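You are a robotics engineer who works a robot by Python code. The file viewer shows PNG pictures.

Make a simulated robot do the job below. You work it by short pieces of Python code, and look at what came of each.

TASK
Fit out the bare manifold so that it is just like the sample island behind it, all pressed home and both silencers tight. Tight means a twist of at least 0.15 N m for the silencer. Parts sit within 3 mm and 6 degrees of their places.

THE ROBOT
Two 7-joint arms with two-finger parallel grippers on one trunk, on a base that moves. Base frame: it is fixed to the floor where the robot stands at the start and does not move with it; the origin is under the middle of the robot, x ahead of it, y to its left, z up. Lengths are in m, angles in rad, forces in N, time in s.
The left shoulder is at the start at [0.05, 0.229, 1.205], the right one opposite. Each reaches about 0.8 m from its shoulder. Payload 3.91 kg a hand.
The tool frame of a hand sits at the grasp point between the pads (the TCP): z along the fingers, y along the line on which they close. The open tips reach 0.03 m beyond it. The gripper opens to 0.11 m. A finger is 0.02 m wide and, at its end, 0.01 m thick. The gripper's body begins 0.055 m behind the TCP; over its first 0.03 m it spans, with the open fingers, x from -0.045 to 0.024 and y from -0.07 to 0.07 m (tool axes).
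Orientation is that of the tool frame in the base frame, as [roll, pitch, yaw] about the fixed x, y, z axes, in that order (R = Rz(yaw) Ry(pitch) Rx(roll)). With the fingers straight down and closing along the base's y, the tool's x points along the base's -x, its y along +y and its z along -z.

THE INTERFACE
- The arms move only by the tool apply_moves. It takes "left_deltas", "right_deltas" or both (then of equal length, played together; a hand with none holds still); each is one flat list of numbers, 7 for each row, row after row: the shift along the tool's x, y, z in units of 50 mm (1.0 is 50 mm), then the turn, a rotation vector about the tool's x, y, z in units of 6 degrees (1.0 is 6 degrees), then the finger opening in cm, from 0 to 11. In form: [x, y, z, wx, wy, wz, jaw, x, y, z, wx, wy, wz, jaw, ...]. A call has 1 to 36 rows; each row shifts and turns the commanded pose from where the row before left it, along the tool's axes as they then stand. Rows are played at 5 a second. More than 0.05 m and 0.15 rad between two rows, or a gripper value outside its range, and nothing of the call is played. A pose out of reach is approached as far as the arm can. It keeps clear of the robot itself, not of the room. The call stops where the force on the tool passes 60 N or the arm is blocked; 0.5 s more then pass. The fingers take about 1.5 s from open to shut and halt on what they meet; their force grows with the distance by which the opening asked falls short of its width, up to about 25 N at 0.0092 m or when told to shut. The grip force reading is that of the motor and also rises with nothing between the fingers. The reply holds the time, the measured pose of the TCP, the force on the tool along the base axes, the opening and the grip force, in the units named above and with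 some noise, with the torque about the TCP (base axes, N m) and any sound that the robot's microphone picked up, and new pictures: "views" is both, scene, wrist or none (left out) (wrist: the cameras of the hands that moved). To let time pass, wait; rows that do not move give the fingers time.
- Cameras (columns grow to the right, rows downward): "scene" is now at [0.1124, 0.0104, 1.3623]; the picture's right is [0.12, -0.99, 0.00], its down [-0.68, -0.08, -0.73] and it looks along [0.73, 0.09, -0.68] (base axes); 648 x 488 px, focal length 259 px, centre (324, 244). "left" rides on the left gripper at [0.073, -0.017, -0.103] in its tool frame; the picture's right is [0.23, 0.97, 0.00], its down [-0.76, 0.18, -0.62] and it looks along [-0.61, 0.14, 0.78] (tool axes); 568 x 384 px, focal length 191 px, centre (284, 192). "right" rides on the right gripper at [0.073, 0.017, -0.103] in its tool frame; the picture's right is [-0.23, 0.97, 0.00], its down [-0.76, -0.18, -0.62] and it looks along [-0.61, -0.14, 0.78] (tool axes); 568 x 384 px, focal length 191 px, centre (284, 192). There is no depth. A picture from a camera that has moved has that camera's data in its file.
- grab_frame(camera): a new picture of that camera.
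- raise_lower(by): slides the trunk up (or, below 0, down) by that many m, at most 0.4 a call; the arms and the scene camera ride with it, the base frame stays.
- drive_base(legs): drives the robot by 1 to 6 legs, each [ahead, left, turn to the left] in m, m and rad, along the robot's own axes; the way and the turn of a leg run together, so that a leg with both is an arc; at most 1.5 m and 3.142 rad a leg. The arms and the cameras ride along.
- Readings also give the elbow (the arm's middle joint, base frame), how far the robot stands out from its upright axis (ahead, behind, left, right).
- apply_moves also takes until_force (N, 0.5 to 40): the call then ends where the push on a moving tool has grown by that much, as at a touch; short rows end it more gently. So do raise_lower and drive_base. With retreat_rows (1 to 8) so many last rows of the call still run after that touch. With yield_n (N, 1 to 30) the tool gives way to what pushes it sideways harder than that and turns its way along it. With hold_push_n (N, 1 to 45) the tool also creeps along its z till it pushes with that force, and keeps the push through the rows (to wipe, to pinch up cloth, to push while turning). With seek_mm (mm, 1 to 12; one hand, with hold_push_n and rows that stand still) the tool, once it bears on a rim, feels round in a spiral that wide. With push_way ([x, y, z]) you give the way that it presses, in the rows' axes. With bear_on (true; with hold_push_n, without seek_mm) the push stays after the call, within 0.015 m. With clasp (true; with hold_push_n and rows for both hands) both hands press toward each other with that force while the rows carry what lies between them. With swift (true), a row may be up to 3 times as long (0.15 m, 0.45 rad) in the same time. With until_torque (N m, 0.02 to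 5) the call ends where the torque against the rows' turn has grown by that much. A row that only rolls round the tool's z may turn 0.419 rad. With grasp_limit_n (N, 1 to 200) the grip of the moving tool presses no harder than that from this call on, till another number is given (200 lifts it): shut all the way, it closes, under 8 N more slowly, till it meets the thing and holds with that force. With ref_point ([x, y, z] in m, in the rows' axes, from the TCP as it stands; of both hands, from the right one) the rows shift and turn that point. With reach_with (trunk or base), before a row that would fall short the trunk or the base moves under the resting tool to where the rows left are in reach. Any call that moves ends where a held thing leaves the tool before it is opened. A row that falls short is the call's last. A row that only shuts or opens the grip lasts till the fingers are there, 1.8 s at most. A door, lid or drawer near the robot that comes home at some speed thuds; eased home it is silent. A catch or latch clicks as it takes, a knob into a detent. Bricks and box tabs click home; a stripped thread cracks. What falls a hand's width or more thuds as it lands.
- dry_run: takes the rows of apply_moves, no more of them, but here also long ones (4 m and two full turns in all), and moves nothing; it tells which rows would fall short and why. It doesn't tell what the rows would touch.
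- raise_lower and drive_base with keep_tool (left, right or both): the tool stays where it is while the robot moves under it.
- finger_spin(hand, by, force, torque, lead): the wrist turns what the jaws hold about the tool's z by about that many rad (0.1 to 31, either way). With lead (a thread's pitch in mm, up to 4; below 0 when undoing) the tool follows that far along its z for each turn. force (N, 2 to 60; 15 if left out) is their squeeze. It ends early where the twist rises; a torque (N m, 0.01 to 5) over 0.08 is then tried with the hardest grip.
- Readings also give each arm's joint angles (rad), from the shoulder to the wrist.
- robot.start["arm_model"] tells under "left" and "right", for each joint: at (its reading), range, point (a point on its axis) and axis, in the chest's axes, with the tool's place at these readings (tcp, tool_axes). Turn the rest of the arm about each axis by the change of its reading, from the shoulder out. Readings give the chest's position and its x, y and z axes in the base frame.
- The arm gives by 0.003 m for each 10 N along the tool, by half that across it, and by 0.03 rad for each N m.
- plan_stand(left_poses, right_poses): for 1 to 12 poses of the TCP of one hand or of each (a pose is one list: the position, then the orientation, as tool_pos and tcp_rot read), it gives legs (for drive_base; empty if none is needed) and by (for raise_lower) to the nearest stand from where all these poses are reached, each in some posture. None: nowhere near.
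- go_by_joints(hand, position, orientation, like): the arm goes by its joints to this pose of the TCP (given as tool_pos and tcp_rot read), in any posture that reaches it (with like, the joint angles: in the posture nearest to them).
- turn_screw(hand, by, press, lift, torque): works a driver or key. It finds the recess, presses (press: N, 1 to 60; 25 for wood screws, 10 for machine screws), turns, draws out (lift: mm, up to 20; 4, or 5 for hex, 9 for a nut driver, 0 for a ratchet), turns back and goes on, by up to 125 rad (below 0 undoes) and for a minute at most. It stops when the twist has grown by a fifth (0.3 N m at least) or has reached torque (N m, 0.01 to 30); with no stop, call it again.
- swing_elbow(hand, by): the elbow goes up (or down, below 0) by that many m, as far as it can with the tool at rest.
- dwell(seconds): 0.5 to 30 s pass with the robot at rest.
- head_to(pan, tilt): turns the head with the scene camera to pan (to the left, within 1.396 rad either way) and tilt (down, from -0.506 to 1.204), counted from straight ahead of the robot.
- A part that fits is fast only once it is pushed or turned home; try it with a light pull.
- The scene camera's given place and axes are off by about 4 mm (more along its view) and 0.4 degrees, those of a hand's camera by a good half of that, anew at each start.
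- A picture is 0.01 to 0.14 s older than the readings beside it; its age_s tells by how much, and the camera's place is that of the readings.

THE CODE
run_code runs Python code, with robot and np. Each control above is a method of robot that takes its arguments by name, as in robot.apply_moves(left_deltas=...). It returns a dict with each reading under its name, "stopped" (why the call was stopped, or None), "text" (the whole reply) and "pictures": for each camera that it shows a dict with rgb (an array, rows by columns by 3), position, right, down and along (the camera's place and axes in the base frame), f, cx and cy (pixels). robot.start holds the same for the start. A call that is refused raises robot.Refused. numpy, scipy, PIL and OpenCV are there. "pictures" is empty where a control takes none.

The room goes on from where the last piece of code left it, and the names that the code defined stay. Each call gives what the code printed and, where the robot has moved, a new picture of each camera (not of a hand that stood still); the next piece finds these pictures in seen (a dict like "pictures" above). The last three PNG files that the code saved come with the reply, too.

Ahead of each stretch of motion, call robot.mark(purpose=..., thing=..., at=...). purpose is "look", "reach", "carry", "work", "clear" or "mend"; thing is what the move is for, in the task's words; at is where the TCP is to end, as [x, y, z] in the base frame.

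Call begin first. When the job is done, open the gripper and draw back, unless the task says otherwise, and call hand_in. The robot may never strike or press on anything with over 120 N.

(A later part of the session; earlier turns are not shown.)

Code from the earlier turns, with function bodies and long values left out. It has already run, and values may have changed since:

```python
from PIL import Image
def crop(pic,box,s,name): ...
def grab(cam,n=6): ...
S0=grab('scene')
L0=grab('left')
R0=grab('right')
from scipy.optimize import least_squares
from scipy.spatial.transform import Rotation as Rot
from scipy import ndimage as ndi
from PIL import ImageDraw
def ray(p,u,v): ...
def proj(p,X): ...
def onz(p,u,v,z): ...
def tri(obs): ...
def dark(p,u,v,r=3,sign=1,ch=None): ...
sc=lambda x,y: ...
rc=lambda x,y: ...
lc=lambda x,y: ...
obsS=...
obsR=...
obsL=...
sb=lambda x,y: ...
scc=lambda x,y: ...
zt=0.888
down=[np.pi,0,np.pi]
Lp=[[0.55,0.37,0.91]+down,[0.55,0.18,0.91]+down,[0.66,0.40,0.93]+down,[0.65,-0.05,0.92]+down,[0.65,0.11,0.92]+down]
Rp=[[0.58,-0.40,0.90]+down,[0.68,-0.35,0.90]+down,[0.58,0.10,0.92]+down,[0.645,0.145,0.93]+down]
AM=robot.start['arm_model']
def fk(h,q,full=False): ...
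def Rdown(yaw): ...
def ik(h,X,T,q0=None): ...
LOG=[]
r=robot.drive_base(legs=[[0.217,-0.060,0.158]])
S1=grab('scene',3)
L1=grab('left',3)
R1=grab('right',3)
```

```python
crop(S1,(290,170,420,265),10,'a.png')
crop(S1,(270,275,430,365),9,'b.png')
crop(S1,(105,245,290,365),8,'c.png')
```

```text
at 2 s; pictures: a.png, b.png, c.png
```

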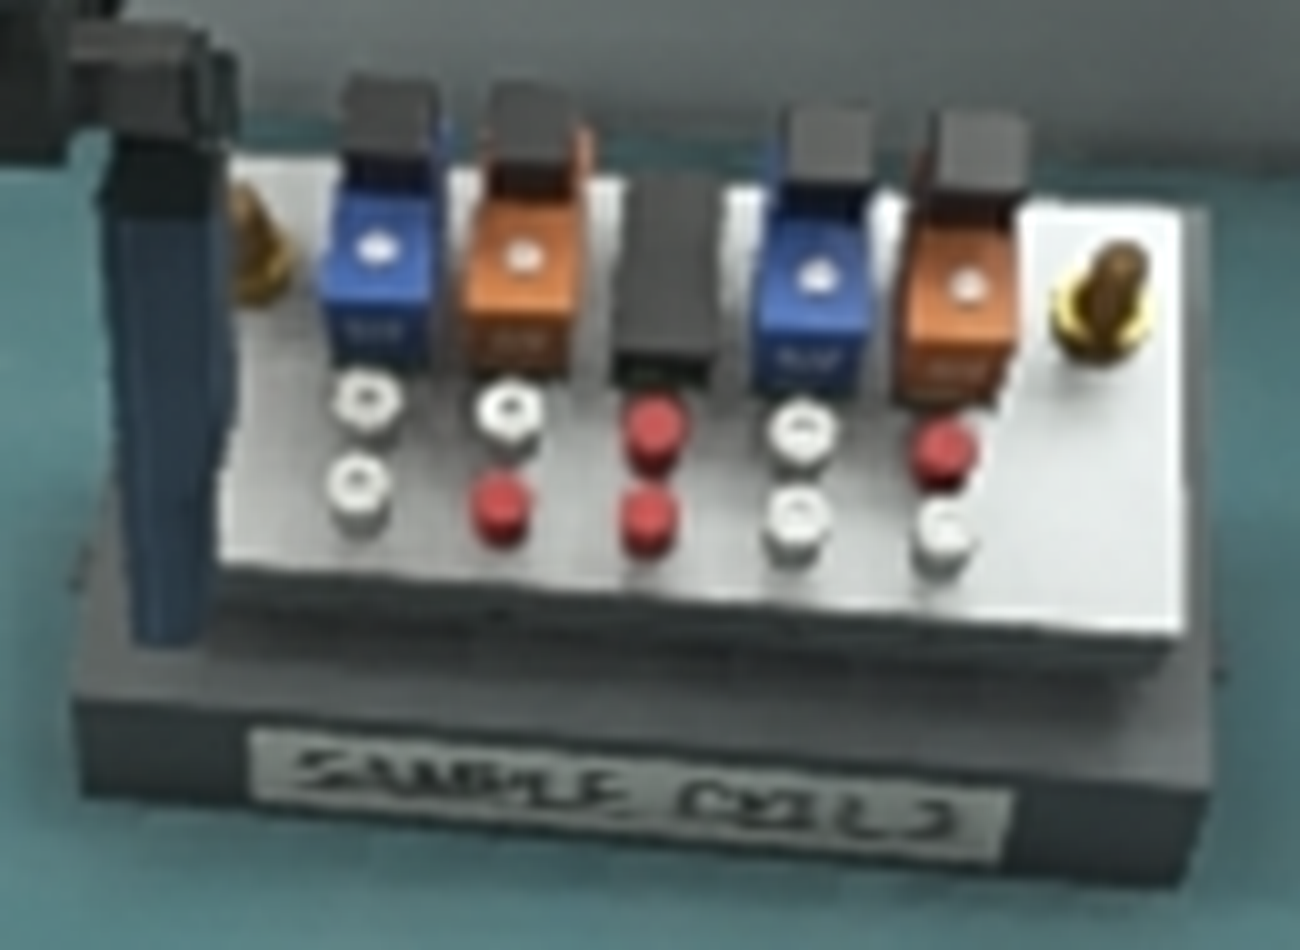

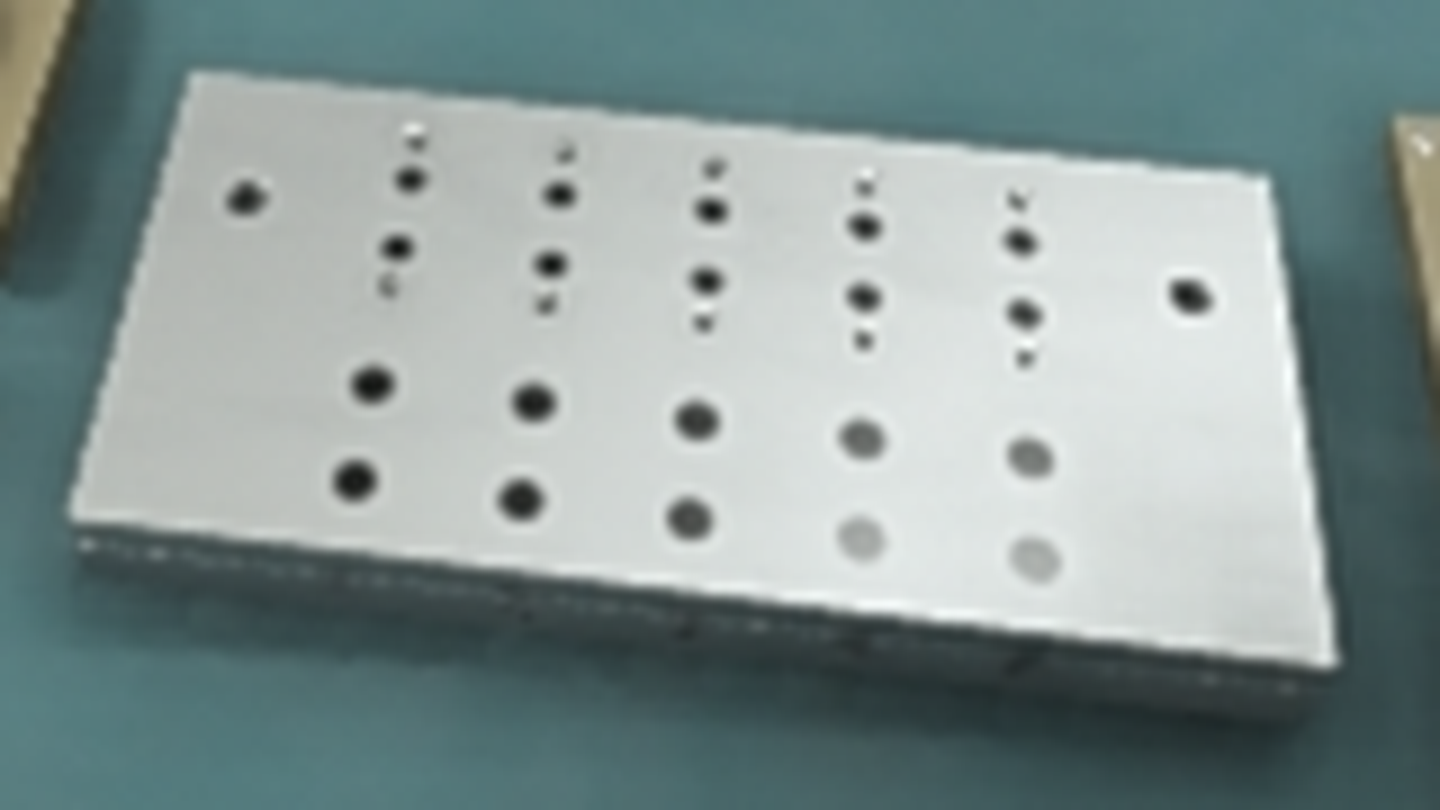

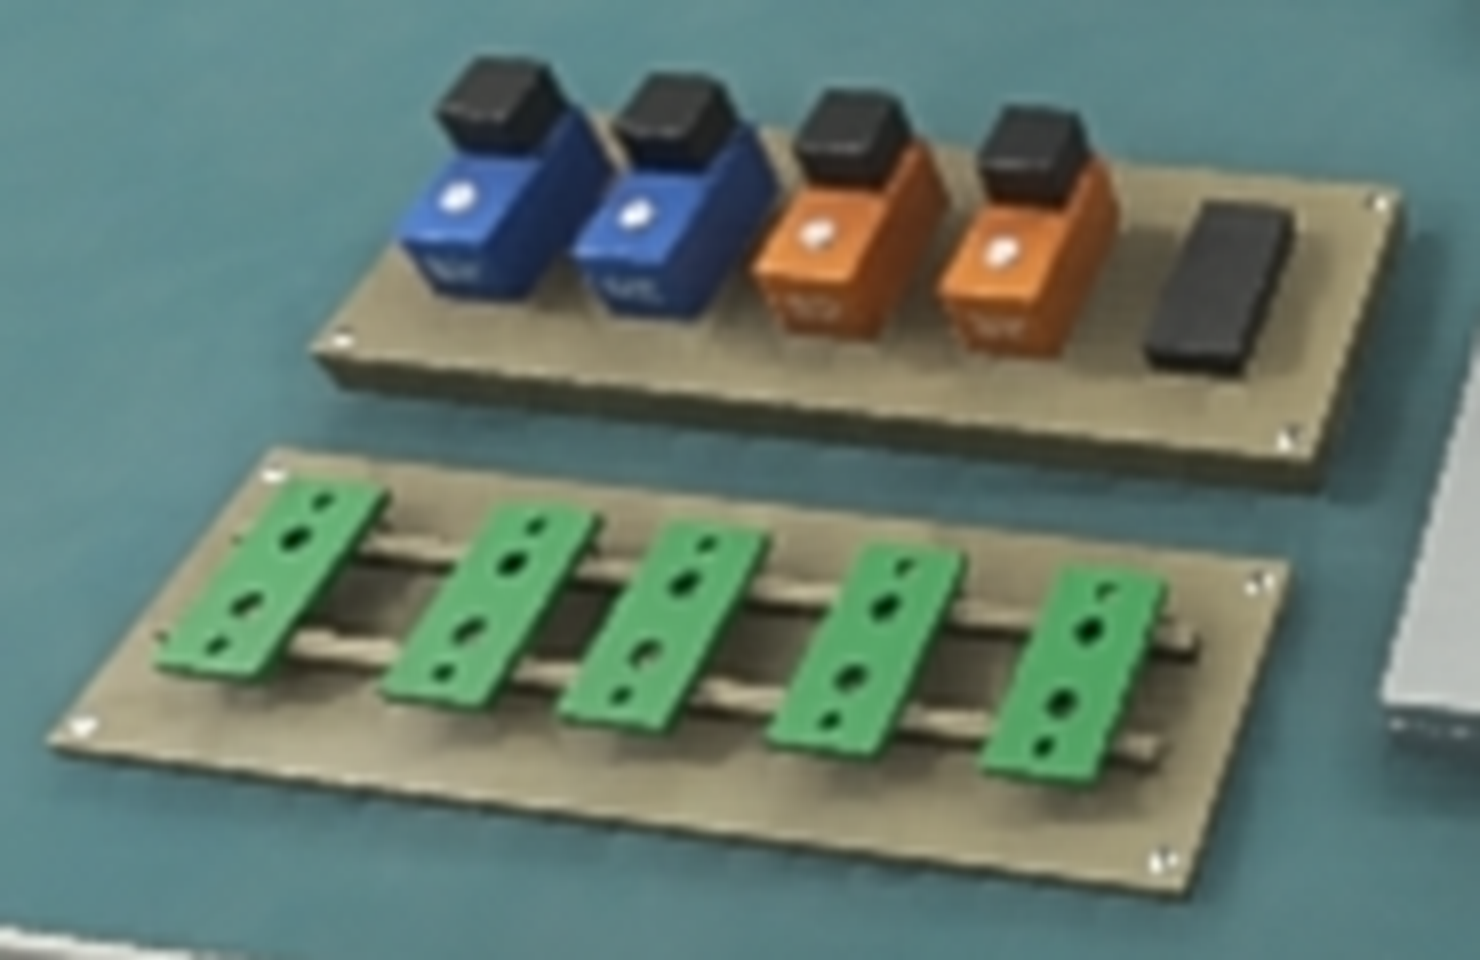

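```python
crop(L1,(100,10,305,145),7,'a.png')
crop(L1,(285,35,485,200),7,'b.png')
crop(R1,(330,120,540,250),7,'c.png')
```

```text
at 2 s; pictures: a.png, b.png, c.png
```

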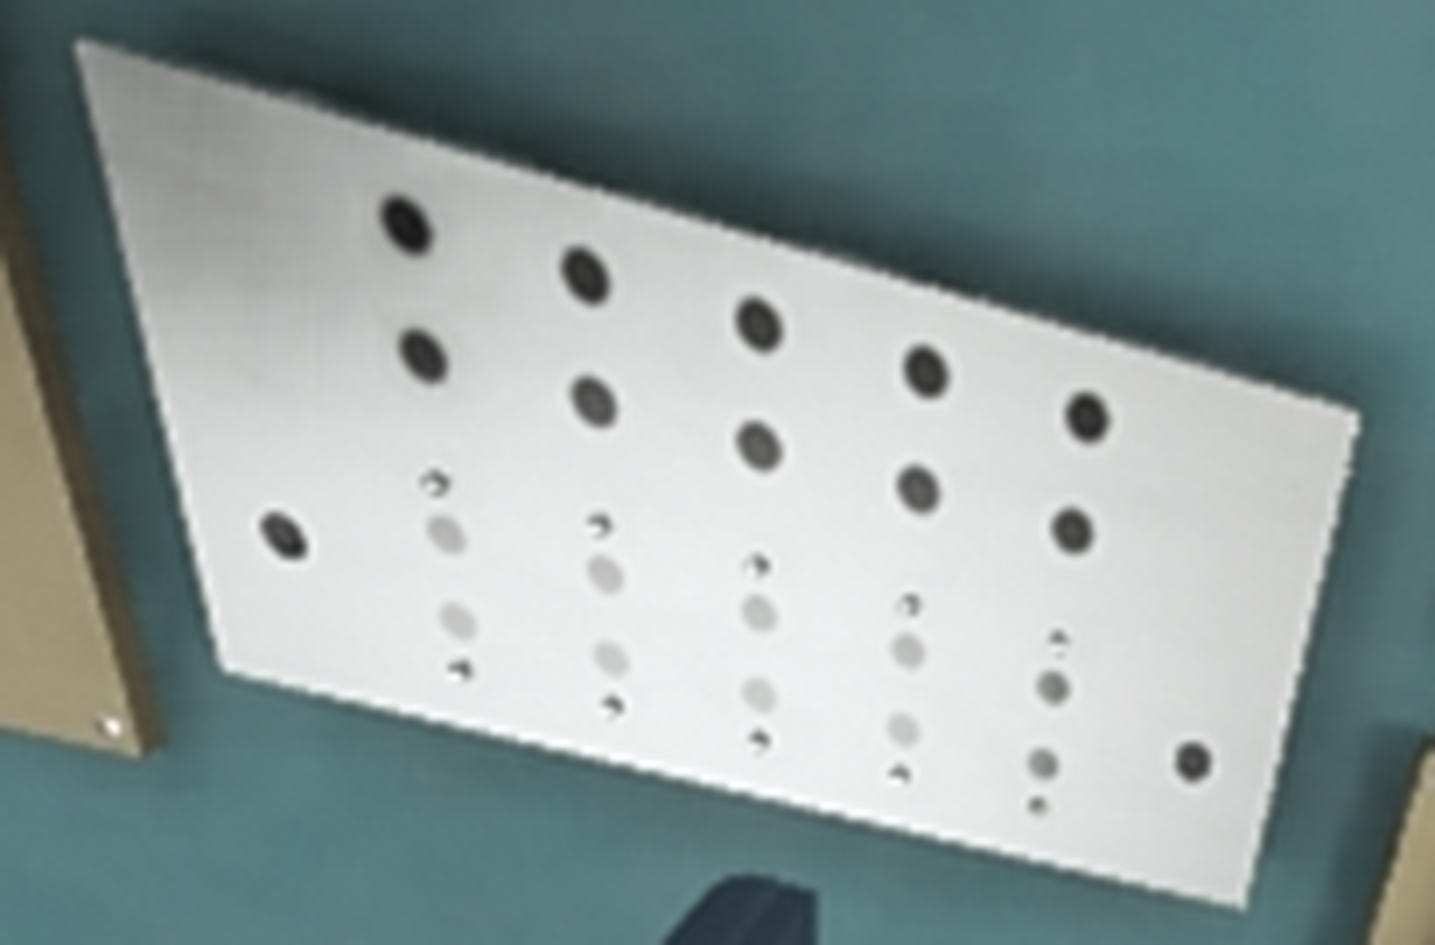

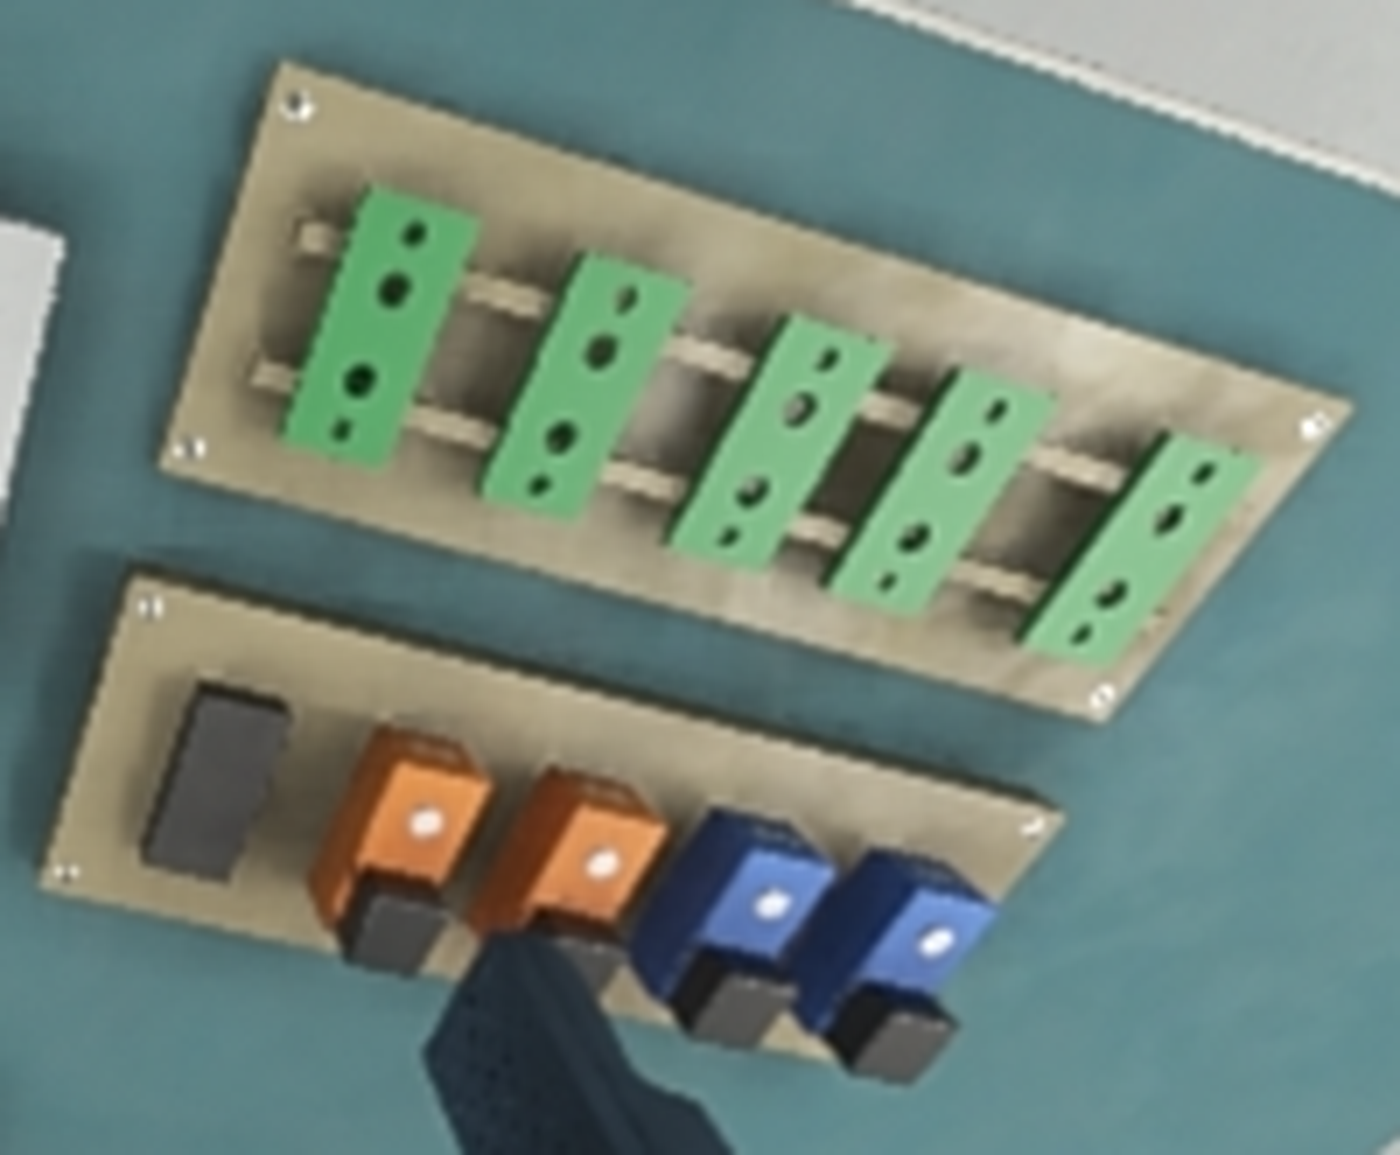

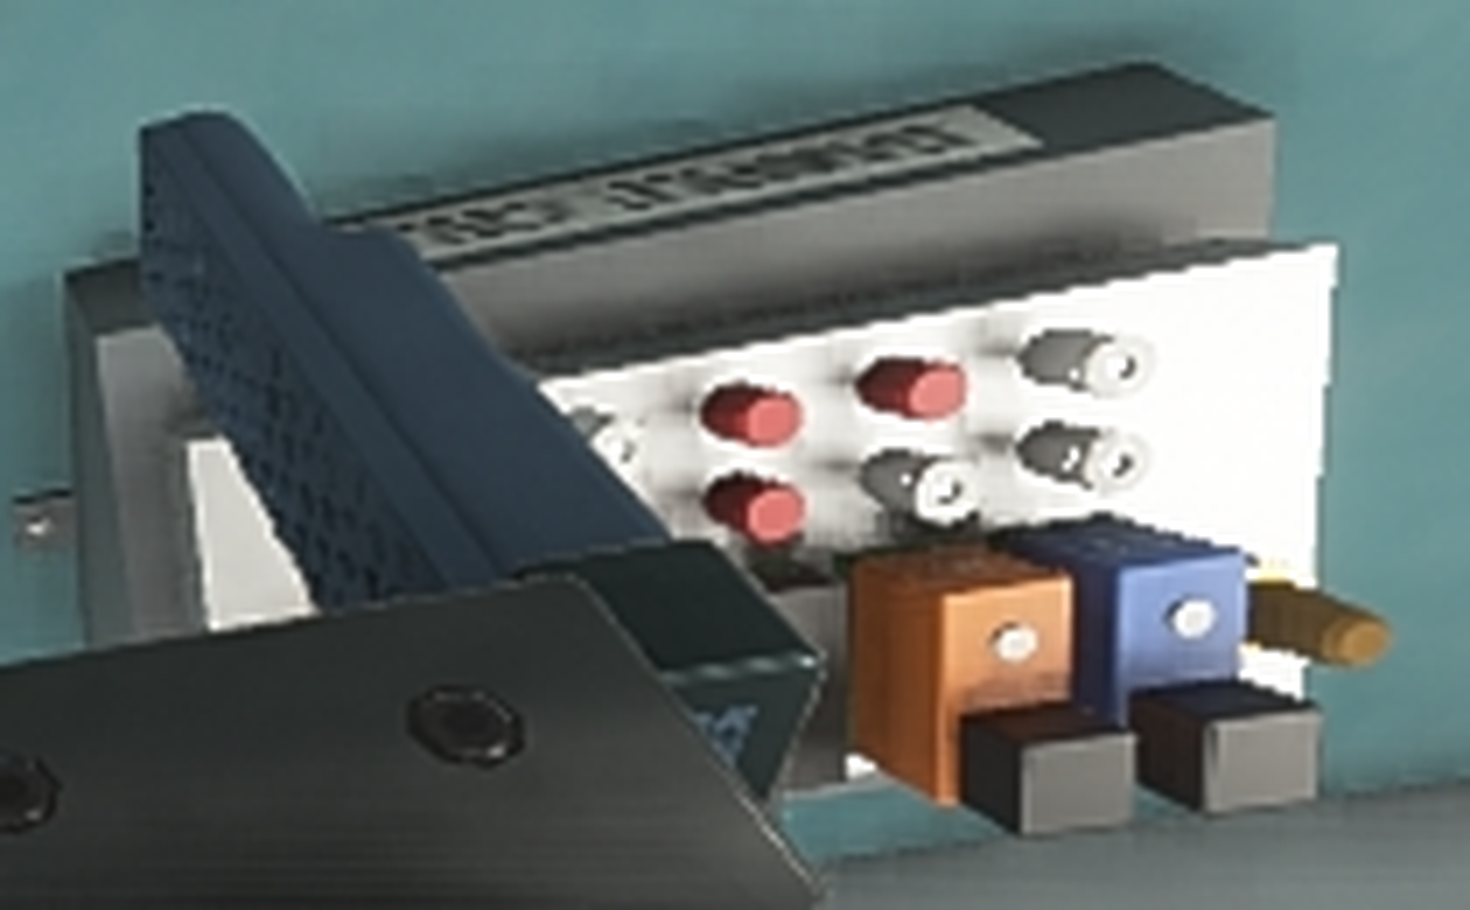

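```python
crop(R1,(95,0,335,155),6,'a.png')
crop(R1,(338,0,568,100),6,'b.png')
crop(S1,(418,280,630,410),7,'c.png')
```

```text
at 2 s; pictures: a.png, b.png, c.png
```

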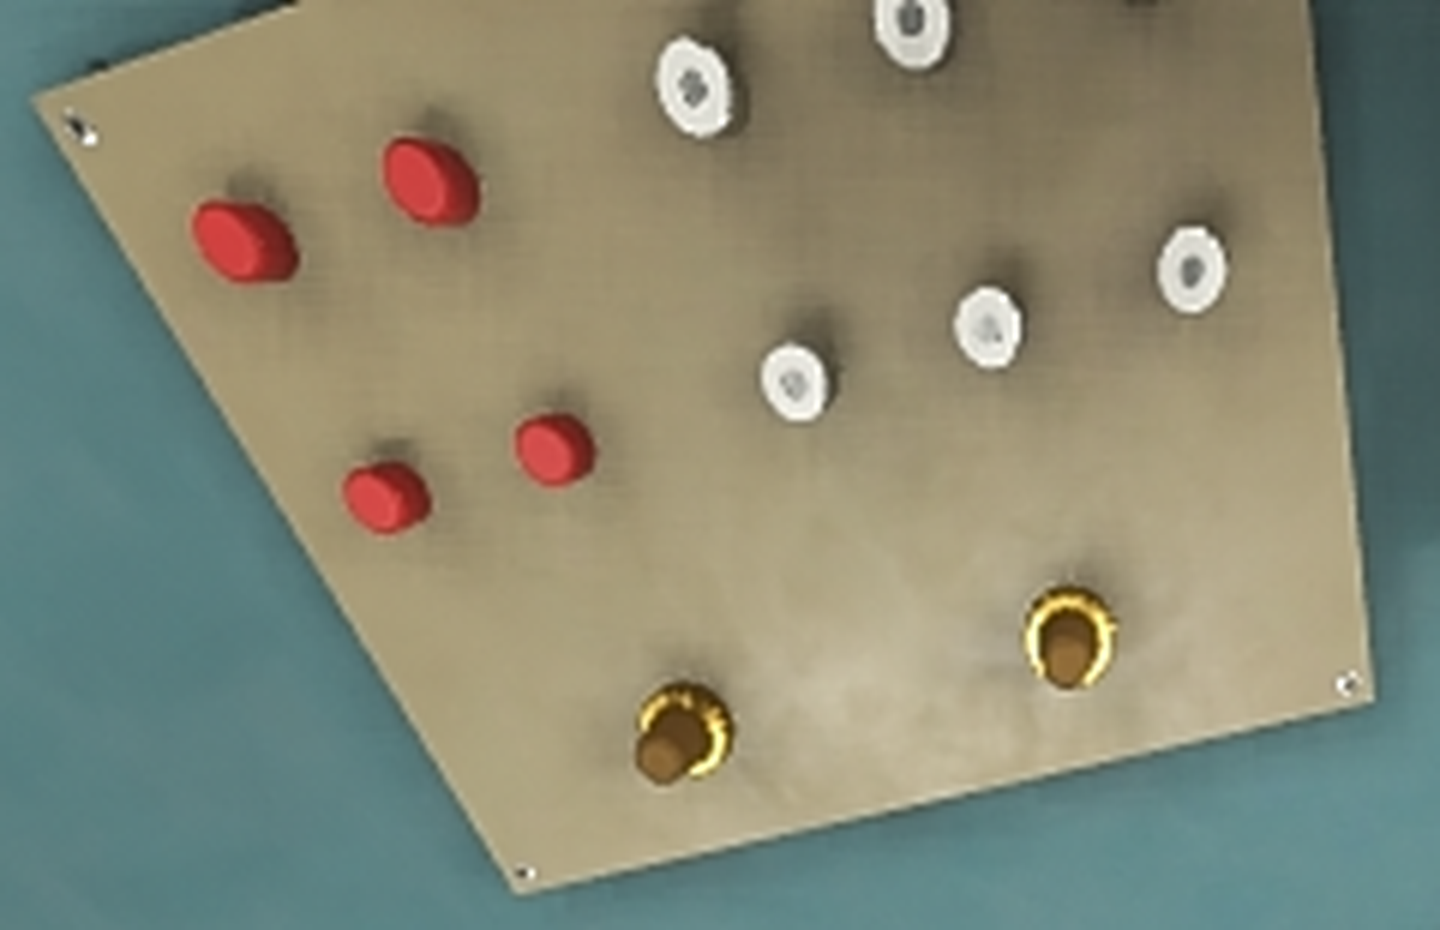

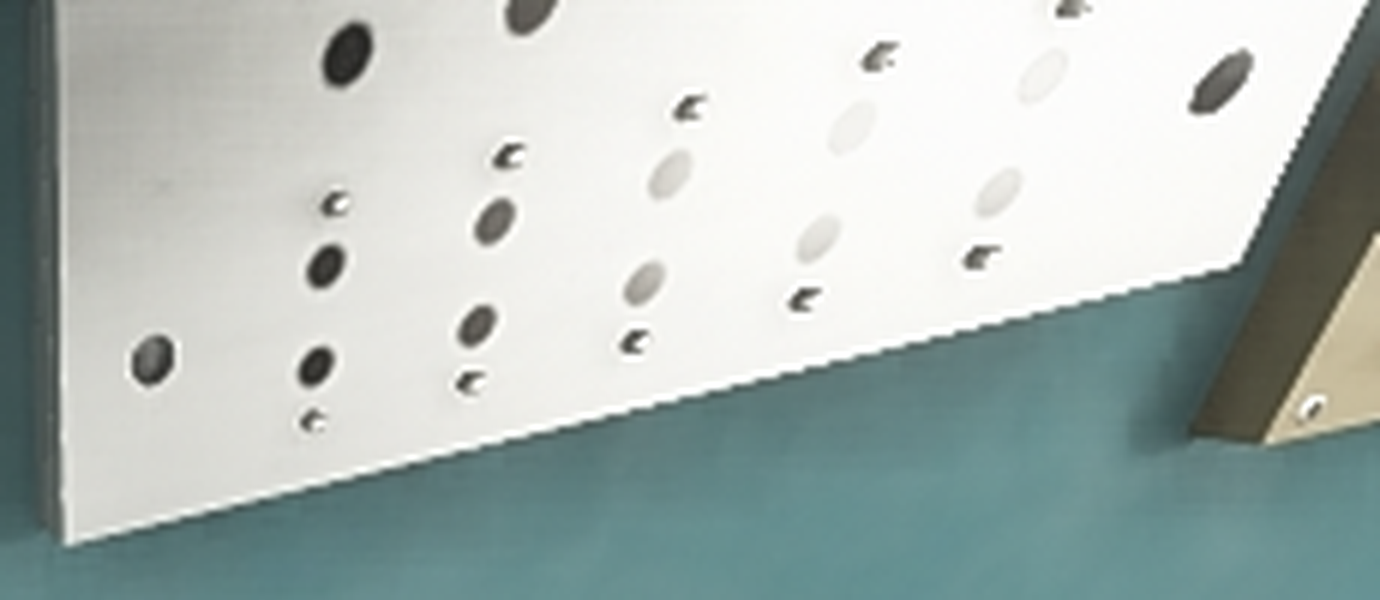

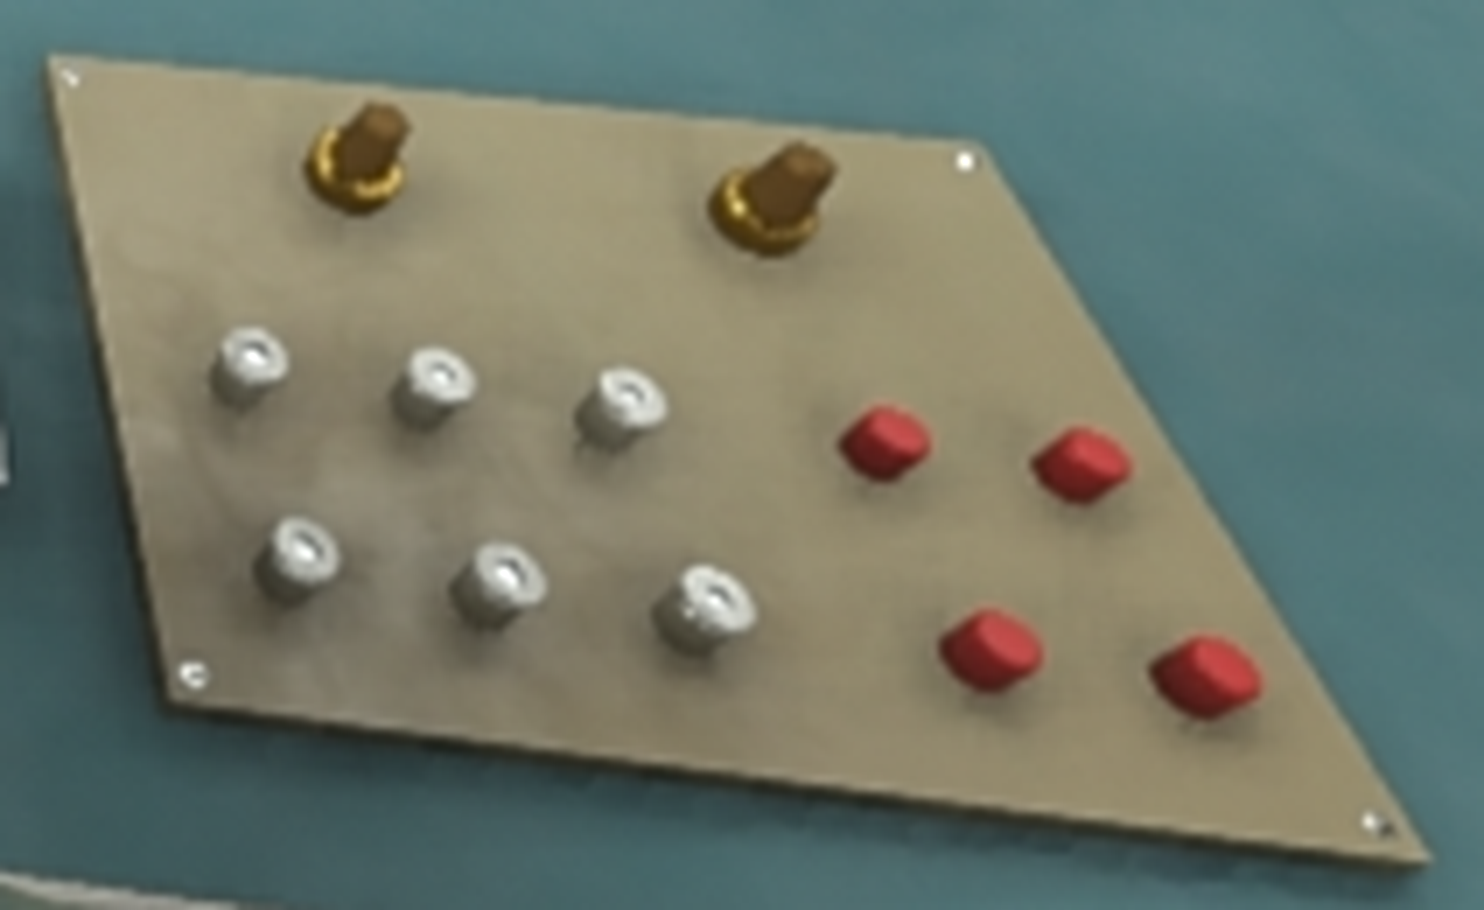

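```python
PICS={'S0':('scene',S0),'L0':('left',L0),'R0':('right',R0),'S1':('scene',S1),'L1':('left',L1),'R1':('right',R1)}
def camR(p):
    M=np.stack([p['right'],p['down'],p['along']],1); U,_,Vt=np.linalg.svd(M); return U@Vt
def corr(p,e,n=np.zeros(6),df=0):
    R=camR(p); q=dict(p); R2=Rot.from_rotvec(n[3:]).as_matrix()@R@Rot.from_rotvec(e[3:6]).as_matrix()
    q['position']=p['position']+R@e[:3]+n[:3]; q['right'],q['down'],q['along']=R2.T; q['f']=p['f']*(1+df); return q
# manifold params: x,y,z,yaw,pitch,uA,uB,hh,uS,vS
def mlocal(m,k):
    t,i=k
    if t=='S': return np.array([m[8],m[9]*(1-2*i)])
    return np.array([{'A':m[5],'B':m[6],'C':-m[7],'D':m[7]}[t],(2-i)*m[4]])
def mpt(m,k):
    u,v=mlocal(m,k);c,s=np.cos(m[3]),np.sin(m[3]); return np.array([m[0]+c*u-s*v,m[1]+s*u+c*v,m[2]])
MK=[(t,i) for t in 'ABCD' for i in range(5)]+[('S',0),('S',1)]
MR={'A':0.005,'B':0.005,'C':0.0038,'D':0.0038,'S':0.0045}
def img(p): return p['rgbf'] if 'rgbf' in p else p['rgb'].astype(float)
def disc(p,X,rad,sign=1,ch=None,grow=1.45,show=False,minc=14):
    # centroid of a flat disc, measured in its own plane
    g=img(p); g=g.mean(2) if ch is None else g@np.array(ch)
    n=41; s=np.linspace(-1,1,n)*rad*grow*1.2; dx,dy=np.meshgrid(s,s); rr=np.hypot(dx,dy); X=np.array(X,float)
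    for it in range(4):
        uv=proj(p,X+np.stack([dx,dy,0*dx],-1))
        if uv[...,0].min()<1 or uv[...,1].min()<1 or uv[...,0].max()>g.shape[1]-1 or uv[...,1].max()>g.shape[0]-1: return None
        w=ndi.map_coordinates(g,[uv[...,1]-.5,uv[...,0]-.5],order=1)
        ring=(rr>rad*grow)&(rr<rad*grow*1.2)
        A=np.stack([np.ones(ring.sum()),dx[ring],dy[ring]],1); co=np.linalg.lstsq(A,w[ring],rcond=None)[0]
        bg=co[0]+co[1]*dx+co[2]*dy; d=sign*(bg-w); c=np.median(d[rr<rad*.6]) if it else np.percentile(d[rr<rad*grow],90)
        if c<minc: return None
        sd=np.std(w[ring]-bg[ring])
        a=np.clip((d/c-.2)/.6,0,1)*(rr<rad*grow)
        X[:2]+=[(a*dx).sum()/a.sum(),(a*dy).sum()/a.sum()]
    return proj(p,X),c,sd,np.sqrt(a.sum()/np.pi)*(s[1]-s[0])
m=np.array([0.657,0.0265,0.886,0.162,0.0375,-0.072,-0.048,0.010,0.0,0.114])
seed={'S0':{k:obsS[k] for k in obsS},'R0':obsR,'L0':obsL,
'S1':{('A',0):(270+355/9,275+480/9),('A',4):(270+1035/9,275+559/9),('S',0):(270+245/9,275+199/9),('S',1):(270+1190/9,275+296/9),('D',0):(270+410/9,275+179/9),('C',0):(270+397/9,275+247/9)},
'L1':{('A',0):(100+1087/7,10+417/7),('A',4):(100+406/7,10+224/7),('S',0):(100+1192/7,10+761/7),('S',1):(100+284/7,10+535/7)},
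'R1':{('B',4):(338+347/6,54/6),('S',1):(338+153/6,360/6),('S',0):(338+1220/6,82/6),('D',4):(338+316/6,366/6),('C',4):(338+326/6,265/6)}}
OBS=[(n,k,np.array(uv,float),0.5) for n in seed for k,uv in seed[n].items()]
CAMS=['scene','left','right']; E={c:np.zeros(7) for c in CAMS}; NZ={}; FP={}; EXTRA=[]
def cp(n):
    c,p=PICS[n]; return corr(p,E[c],NZ.get(n,np.zeros(6)),E[c][6])
def BA(verbose=True,fsig=0.0005):
    global m,E,NZ,FP
    names=sorted({o[0] for o in OBS}); fk_=sorted({o[1] for o in OBS if o[1] not in MK},key=str)
    for k in fk_:
        if k not in FP: FP[k]=tri([(cp(o[0]),*o[2]) for o in OBS if o[1]==k])[0]
    x0=np.r_[m,np.concatenate([E[c] for c in CAMS]),np.concatenate([NZ.get(n,np.zeros(6)) for n in names]),np.ravel([FP[k] for k in fk_])]
    grp={n:[o for o in OBS if o[0]==n] for n in names}; UV={n:np.array([o[2] for o in grp[n]]) for n in names}; SG={n:np.array([o[3] for o in grp[n]])[:,None] for n in names}
    def un(x):
        e={c:x[10+7*i:17+7*i] for i,c in enumerate(CAMS)}; nz={n:x[31+6*i:37+6*i] for i,n in enumerate(names)}; b=31+6*len(names)
        return x[:10],e,nz,{k:x[b+3*i:b+3*i+3] for i,k in enumerate(fk_)}
    def f(x,rep=False):
        mm,e,nz,fp=un(x); res=[]; pts={k:mpt(mm,k) for k in MK}; pts.update(fp)
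        for n in names:
            c,p=PICS[n]; q=corr(p,e[c],nz[n],e[c][6]); d=proj(q,np.array([pts[o[1]] for o in grp[n]]))-UV[n]
            if rep: print(n,len(d),'rms %.2f max %.2f'%(np.sqrt((d**2).mean()),abs(d).max()),grp[n][np.argmax(abs(d).max(1))][1],'nz',np.round(nz[n]*1000,2))
            d=d/SG[n]; res.append((d/(1+(d/2.5)**2)**.25).ravel())
            res.append(nz[n]/np.array(p.get('sig',[.0004]*3+[.001]*3)))
        for c in CAMS:
            s=1 if c=='scene' else .6
            res.append(e[c]/np.array([.003*s,.003*s,.005*s,.005*s,.005*s,.005*s,fsig]))
        for g in EXTRA: res.append(np.atleast_1d(g(mm,fp,e)))
        return np.concatenate(res)
    s=least_squares(f,x0,x_scale=0.001,method='lm' if len(f(x0))>len(x0) else 'trf',max_nfev=len(x0)*12)
    m,E,nz,fp=un(s.x.copy()); NZ.update(nz); FP.update(fp)
    C=np.linalg.pinv(s.jac.T@s.jac); sd=np.sqrt(np.diag(C))
    if verbose:
        f(s.x,True); print('m',m,'\n sd',np.round(sd[:10]*1000,2))
        for i,c in enumerate(CAMS): print(c,np.round(E[c]*1000,2),'sd',np.round(sd[10+7*i:17+7*i]*1000,2))
BA()
def find_holes(n,keys=MK,tol=2.0,sig=0.12,verbose=False):
    p=cp(n); out=[]
    for k in keys:
        X=mpt(m,k); d=disc(p,X,MR[k[0]])
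        if d is None: continue
        ok=np.linalg.norm(d[0]-proj(p,X))<tol and d[2]<0.16*d[1]+1.5 and abs(d[3]/MR[k[0]]-1)<.25
        if verbose: print(n,k,np.round(d[0]-proj(p,X),2),'c %.0f sd %.1f r %.4f'%d[1:],ok)
        if ok: out.append((n,k,d[0],sig))
    return out
OBS=[o for n in PICS for o in find_holes(n,verbose=(n=='L1'))]
BA()
```

```text
L0 7 rms 0.05 max 0.09 ('A', 0) nz [-0.01 -0.04 -0.01 -0.09  0.04 -0.04]
L1 4 rms 0.12 max 0.19 ('A', 4) nz [ 0.03 -0.1   0.03 -0.29 -0.1   0.08]
R0 10 rms 0.07 max 0.19 ('S', 0) nz [-0.16  0.23  0.07  0.63  0.23  0.55]
R1 5 rms 0.09 max 0.14 ('B', 4) nz [ 0.16 -0.14 -0.08 -0.38 -0.33 -0.21]
S0 12 rms 0.06 max 0.17 ('S', 0) nz [ 0.02  0.02  0.02  0.1  -0.13  0.02]
S1 6 rms 0.10 max 0.19 ('S', 0) nz [-0.04  0.02 -0.03  0.09  0.19 -0.02]
m [ 0.6512  0.0317  0.8882  0.1548  0.037  -0.0708 -0.0469  0.0101 -0.0001  0.1129] 
 sd [1.71 1.37 2.18 2.53 0.16 0.58 0.55 0.39 0.53 0.46]
scene [-3.02  0.87 -0.05 -0.25 -3.81  3.97  0.  ] sd [2.16 2.2  2.64 3.49 3.32 3.17 0.5 ]
left [-2.81 -0.14 -1.63  0.68 -2.47 -2.39 -0.02] sd [1.39 1.43 2.08 2.6  2.51 2.43 0.5 ]
right [ 1.2  -0.77 -1.16  0.11  3.33 -1.28 -0.04] sd [1.53 1.44 2.15 2.68 2.45 2.34 0.5 ]
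L1 ('A', 0) [0.18 0.25] c 164 sd 1.2 r 0.0048 True
L1 ('A', 1) [0.2  0.21] c 162 sd 1.2 r 0.0048 True
L1 ('A', 2) [0.2  0.17] c 157 sd 1.2 r 0.0049 True
L1 ('A', 3) [0.16 0.13] c 155 sd 1.1 r 0.0049 True
L1 ('A', 4) [0.18 0.11] c 147 sd 2.5 r 0.0049 True
L1 ('B', 0) [0.14 0.26] c 151 sd 1.2 r 0.0048 True
L1 ('B', 1) [0.15 0.21] c 141 sd 0.9 r 0.0048 True
L1 ('B', 2) [0.15 0.14] c 138 sd 1.1 r 0.0049 True
L1 ('B', 3) [0.12 0.13] c 140 sd 1.5 r 0.0049 True
L1 ('B', 4) [0.11 0.13] c 148 sd 1.5 r 0.0049 True
L1 ('C', 0) [0.23 0.33] c 95 sd 2.2 r 0.0039 True
L1 ('C', 1) [0.09 0.25] c 45 sd 1.6 r 0.0040 True
L1 ('C', 2) [0.06 0.2 ] c 43 sd 1.4 r 0.0041 True
L1 ('C', 3) [0.06 0.14] c 43 sd 1.4 r 0.0041 True
L1 ('C', 4) [-0.04  0.12] c 47 sd 1.9 r 0.0041 True
L1 ('D', 0) [0.18 0.26] c 84 sd 2.3 r 0.0038 True
L1 ('D', 1) [0.06 0.23] c 36 sd 1.3 r 0.0040 True
L1 ('D', 2) [0.04 0.22] c 33 sd 1.3 r 0.0042 True
L1 ('D', 3) [0.08 0.23] c 33 sd 1.2 r 0.0041 True
L1 ('D', 4) [0.01 0.12] c 36 sd 1.4 r 0.0042 True
L1 ('S', 0) [0.14 0.34] c 143 sd 3.1 r 0.0048 True
L1 ('S', 1) [0.17 0.2 ] c 156 sd 2.5 r 0.0049 True
L0 15 rms 0.04 max 0.14 ('D', 0) nz [ 0.06 -0.05  0.05 -0.09 -0.06  0.21]
L1 22 rms 0.04 max 0.10 ('C', 4) nz [-0.03 -0.09 -0.02 -0.42  0.14 -0.06]
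R0 18 rms 0.04 max 0.13 ('S', 0) nz [-0.14  0.26  0.06  0.86  0.02  0.45]
R1 10 rms 0.07 max 0.13 ('D', 0) nz [ 0.13 -0.19 -0.08 -0.53 -0.18 -0.05]
S0 21 rms 0.05 max 0.18 ('S', 0) nz [-0.06  0.05  0.    0.15  0.06  0.05]
S1 22 rms 0.04 max 0.11 ('S', 0) nz [ 0.03  0.01 -0.01  0.12 -0.01 -0.1 ]
m [ 0.6512  0.0318  0.8883  0.1547  0.0371 -0.071  -0.047   0.01   -0.0002  0.113 ] 
 sd [1.54 1.23 1.91 1.61 0.09 0.18 0.13 0.04 0.08 0.27]
scene [-3.36  0.75 -1.12  0.02 -3.56  5.74 -0.01] sd [1.54 1.63 1.95 2.13 2.01 1.54 0.5 ]
left [-2.73  0.23 -1.63  2.27 -2.15 -3.47  0.01] sd [1.24 1.25 1.87 1.81 1.77 1.63 0.5 ]
right [ 0.94 -1.21 -0.91 -0.05  4.48 -1.02 -0.04] sd [1.43 1.32 1.96 1.83 1.66 1.55 0.5 ]
at 2 s; pictures: none, as the robot has not moved
```

```python
def toM(X):
    X=np.asarray(X,float);c,s=np.cos(m[3]),np.sin(m[3]);d=X-np.array([m[0],m[1],0]); return np.stack([c*d[...,0]+s*d[...,1],-s*d[...,0]+c*d[...,1],d[...,2]],-1)
def fromM(U):
    U=np.asarray(U,float);c,s=np.cos(m[3]),np.sin(m[3]); return np.stack([m[0]+c*U[...,0]-s*U[...,1],m[1]+s*U[...,0]+c*U[...,1],U[...,2]],-1)
s1=lambda x,y:(cp('S1'),105+x/8,245+y/8)
l1=lambda x,y:(cp('L1'),285+x/7,35+y/7)
def T(name,*o):
    X,e=tri(o); print(name,np.round(toM(X)*1000,1),'res %.2f'%np.abs(e).max()); return X
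G={0:[((1044,747),(414,234)),((1061,703),(394,290)),((1089,630),(360,381)),((1104,591),(342,431))],
1:[((830,720),(625,298)),((850,678),(600,352)),((885,606),(561,437)),((904,568),(540,485))],
2:[((621,695),(827,360)),((646,654),(799,410)),((684,583),(752,491)),((707,545),(728,537))],
3:[((443,672),(996,410)),((469,631),(964,459)),((512,563),(913,538)),((536,526),(887,582))],
4:[((217,645),(1204,473)),((246,604),(1169,518)),((294,538),(1111,594)),((321,501),(1081,636))]}
GH={}
for i in G: GH[i]=[T('g%d'%i,s1(*a),l1(*b)) for a,b in G[i]]
print('g0 corners')
for a,b in [((1095,776),(371,184)),((982,766),(481,218)),((1166,578),(284,440)),((1062,566),(384,471))]: T('c',s1(*a),l1(*b))
T('rail f',s1(1160,742),l1(301,232));T('rail b',s1(1194,634),l1(254,372))
T('gtray',s1(1188,890),l1(283,62));T('gtray',s1(1291,564),l1(160,466));T('gtray',s1(48,742),l1(1355,405))
T('vtray',s1(1316,462),l1(135,574));T('vtray',s1(1404,192),l1(39,884));T('vtray',s1(310,350),l1(1066,818))
print('blank top')
for a,b in [((1242,358),(203,695)),((1146,347),(291,715)),((1296,210),(147,862)),((1207,201),(229,883))]: T('c',s1(*a),l1(*b))
print('buttons')
for a,b in [((1001,251),(426,822)),((817,233),(602,864)),((636,214),(772,904)),((457,196),(935,941))]: T('b',s1(*a),l1(*b))
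T('or top FR',s1(1037,302),l1(396,755));T('or top FL',s1(939,291),l1(494,779));T('or bot FR',s1(1060,357),l1(378,727));T('or top BR',s1(1106,160),l1(327,928))
T('coil top FR',s1(1058,167),l1(374,897));T('coil top FL',s1(978,158),l1(449,912));T('coil top BR',s1(1084,112),l1(348,962));T('coil top BL',s1(1008,105),l1(417,977))
s2=lambda x,y:(cp('S1'),418+x/7,280+y/7); r1=lambda x,y:(cp('R1'),95+x/6,y/6); r0=lambda x,y:(cp('R0'),*rc(x,y)); s0=lambda x,y:(cp('S0'),*scc(x,y)); l0=lambda x,y:(cp('L0'),*lc(x,y))
print('fittings')
WT=[T('w',s2(304,549),r0(480,319),l0(463,176)),T('w',s2(508,574),r0(387,351),r1(911,20)),T('w',s2(716,598),r0(298,382),r1(693,87)),
T('w',s2(254,356),r0(507,402),r1(1192,270)),T('w',s2(441,376),r0(419,429),r1(988,327)),T('w',s2(630,396),r0(337,455),r1(795,383))]
RT=[T('r',s2(1002,638),r1(415,177),s0(840,428)),T('r',s2(1222,664),r1(226,240),s0(995,424)),T('r',s2(893,430),r1(545,450),s0(757,310)),T('r',s2(1095,452),r1(373,498),s0(903,307))]
ST=[T('s top',s2(385,120),r1(1067,664),s0(342,137)),T('s top',s2(808,160),r1(659,761))]
T('s collar',s2(358,163),r1(1070,636));T('s collar',s2(768,205),r1(686,730))
T('ftray',s2(1432,858),r1(31,98));T('ftray',s2(47,55),r1(1374,702));T('ftray',s2(981,143),r1(518,895))
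```

```text
g0 [-106.6  215.   882.5] res 0.14
g0 [-95.  215.2 882.5] res 0.12
g0 [-75.  215.2 882.8] res 0.21
g0 [-63.2 215.6 881.9] res 0.25
g1 [-106.7  269.8  883. ] res 0.33
g1 [-94.9 270.3 882. ] res 0.37
g1 [-75.3 269.7 883.4] res 0.25
g1 [-63.4 270.4 882.1] res 0.15
g2 [-106.5  325.4  882. ] res 0.35
g2 [-94.9 325.4 881.6] res 0.22
g2 [-75.4 324.5 883.1] res 0.43
g2 [-63.5 325.  882.5] res 0.23
g3 [-106.7  372.6  883.1] res 0.36
g3 [-94.9 373.1 882.4] res 0.40
g3 [-74.9 373.3 882.1] res 0.43
g3 [-63.2 374.1 881.4] res 0.27
g4 [-106.6  435.1  882.4] res 0.35
g4 [-95.3 434.6 883. ] res 0.47
g4 [-74.8 435.8 881.5] res 0.53
g4 [-63.1 436.4 881.1] res 0.44
g0 corners
c [-113.   200.2  883.8] res 0.38
c [-113.1  228.6  882.2] res 0.04
c [-57.5 201.6 881.5] res 0.10
c [-56.6 230.2 880.2] res 0.12
rail f [-100.3  189.3  878.8] res 0.30
rail b [-70.  190.  877.7] res 0.22
gtray [-129.4  175.4  864.9] res 0.52
gtray [-41.2 175.1 867.2] res 0.10
gtray [-129.3  474.9  865.6] res 0.36
vtray [-14.9 174.9 876.5] res 0.43
vtray [ 83.1 174.1 879.1] res 0.16
vtray [-13.6 476.  876.7] res 0.28
blank top
c [  9.2 201.7 887.7] res 0.41
c [  7.1 227.4 891.6] res 0.01
c [ 62.  201.4 890.8] res 0.55
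c [ 62.5 228.6 890.8] res 0.25
buttons
b [ 20.3 269.8 911.6] res 0.25
b [ 21.  325.2 910.6] res 0.31
b [ 20.8 379.8 911.1] res 0.35
b [ 20.4 434.4 911.5] res 0.52
or top FR [  3.8 252.9 912. ] res 0.10
or top FL [  3.6 281.3 912.7] res 0.03
or bot FR [  8.4 256.5 880.5] res 0.21
or top BR [ 63.1 257.8 904.7] res 0.43
coil top FR [ 37.6 256.4 929.8] res 0.30
coil top FL [ 35.2 277.3 933.3] res 0.03
coil top BR [ 59.3 257.5 929.4] res 0.52
coil top BL [ 58.6 279.1 930.4] res 0.12
fittings
w [ -95.9 -210.1  887. ] res 0.69
w [ -94.9 -260.3  886.8] res 0.25
w [ -95.2 -310.3  887.8] res 0.18
w [ -40.2 -210.   887.1] res 0.14
w [ -40.3 -260.2  886.9] res 0.19
w [ -40.  -310.1  886.9] res 0.21
r [ -95.3 -379.3  885. ] res 0.30
r [ -95.2 -429.5  884.9] res 0.20
r [ -40.5 -379.1  885.1] res 0.31
r [ -40.6 -429.1  885.2] res 0.31
s top [  35.1 -259.8  903.2] res 0.25
s top [  34.7 -379.4  904.2] res 0.01
s collar [  33.2 -259.2  883.1] res 0.01
s collar [  33.3 -377.9  882.5] res 0.27
ftray [-129.4 -464.3  870.8] res 0.49
ftray [  75.  -175.1  869.9] res 0.07
ftray [  74.1 -463.5  871.6] res 0.44
at 2 s; pictures: none, as the robot has not moved
```

```python
def tool(r,h): return np.array(r[h+'_tool_pos']),Rot.from_euler('xyz',r[h+'_tcp_rot']).as_matrix()
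print(LOG[0]['left_tool_pos'],LOG[0]['left_joint angles'],LOG[0]['left_opening'])
for h,p0,p1 in (('left',L0,L1),('right',R0,R1)):
    for r_,p in ((robot.start,robot.start['pictures'][h]),(robot.start,p0),(LOG[0],p1)):
        X,R=tool(r_,h); print(h,R.T@(p['position']-X),(R.T@camR(p)).T.ravel())
def overlay(p,box,s,name,lines=(),pts=(),gamma=1):
    a=(255*(p['rgb']/255.)**gamma).astype(np.uint8)
    im=Image.fromarray(a).crop(box); im=im.resize((im.width*s,im.height*s),Image.BICUBIC); d=ImageDraw.Draw(im)
    for L in lines:
        uv=(proj(p,np.array(L))-box[:2])*s; d.line([tuple(x) for x in uv],fill=(255,0,255),width=1)
    for X in pts:
        u,v=(proj(p,X)-box[:2])*s; d.line([u-5,v,u+5,v],fill=(255,0,0)); d.line([u,v-5,u,v+5],fill=(255,0,0))
    im.save(name)
def boxlines(c,R,h):
    S=np.array([[-1,-1,-1],[1,-1,-1],[1,1,-1],[-1,1,-1],[-1,-1,1],[1,-1,1],[1,1,1],[-1,1,1]])*np.array(h); V=c+S@R.T
    return [V[[0,1,2,3,0]],V[[4,5,6,7,4]]]+[V[[i,i+4]] for i in range(4)]
def fingers(X,R,w):
    return sum([boxlines(X+R@[0,s*(w/2+.005),0.0],R,[.01,.005,.03]) for s in(-1,1)],[])
X,R=tool(LOG[0],'left'); overlay(cp('L1'),(110,120,440,260),5,'a.png',fingers(X,R,.11),gamma=.6)
X,R=tool(LOG[0],'right'); overlay(cp('R1'),(130,120,460,260),5,'b.png',fingers(X,R,.11),gamma=.6)
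X,R=tool(LOG[0],'left'); overlay(cp('S1'),(185,150,330,250),9,'c.png',fingers(X,R,.11),gamma=.6)
```

```text
[0.5867, 0.1572, 1.1504] [1.972, 0.702, -1.604, 1.932, -1.204, 1.672, -1.895] 0.11
left [ 0.0733 -0.0178 -0.1034] [ 0.2258  0.9742  0.0002 -0.7615  0.1766 -0.6236 -0.6075  0.1407  0.7817]
left [ 0.0733 -0.0178 -0.1034] [ 0.2258  0.9742  0.0002 -0.7615  0.1766 -0.6236 -0.6075  0.1407  0.7817]
left [ 0.0742 -0.018  -0.1025] [ 0.2303  0.9731 -0.0002 -0.7601  0.1797 -0.6245 -0.6077  0.144   0.781 ]
right [ 0.0723  0.0159 -0.1037] [-0.2296  0.9733  0.0027 -0.7618 -0.178  -0.6229 -0.6058 -0.1451  0.7823]
right [ 0.0723  0.0159 -0.1037] [-0.2296  0.9733  0.0027 -0.7618 -0.178  -0.6229 -0.6058 -0.1451  0.7823]
right [ 0.0717  0.0158 -0.1042] [-0.2273  0.9738 -0.0024 -0.7617 -0.1793 -0.6226 -0.6067 -0.1397  0.7825]
at 2 s; pictures: a.png, b.png, c.png
```

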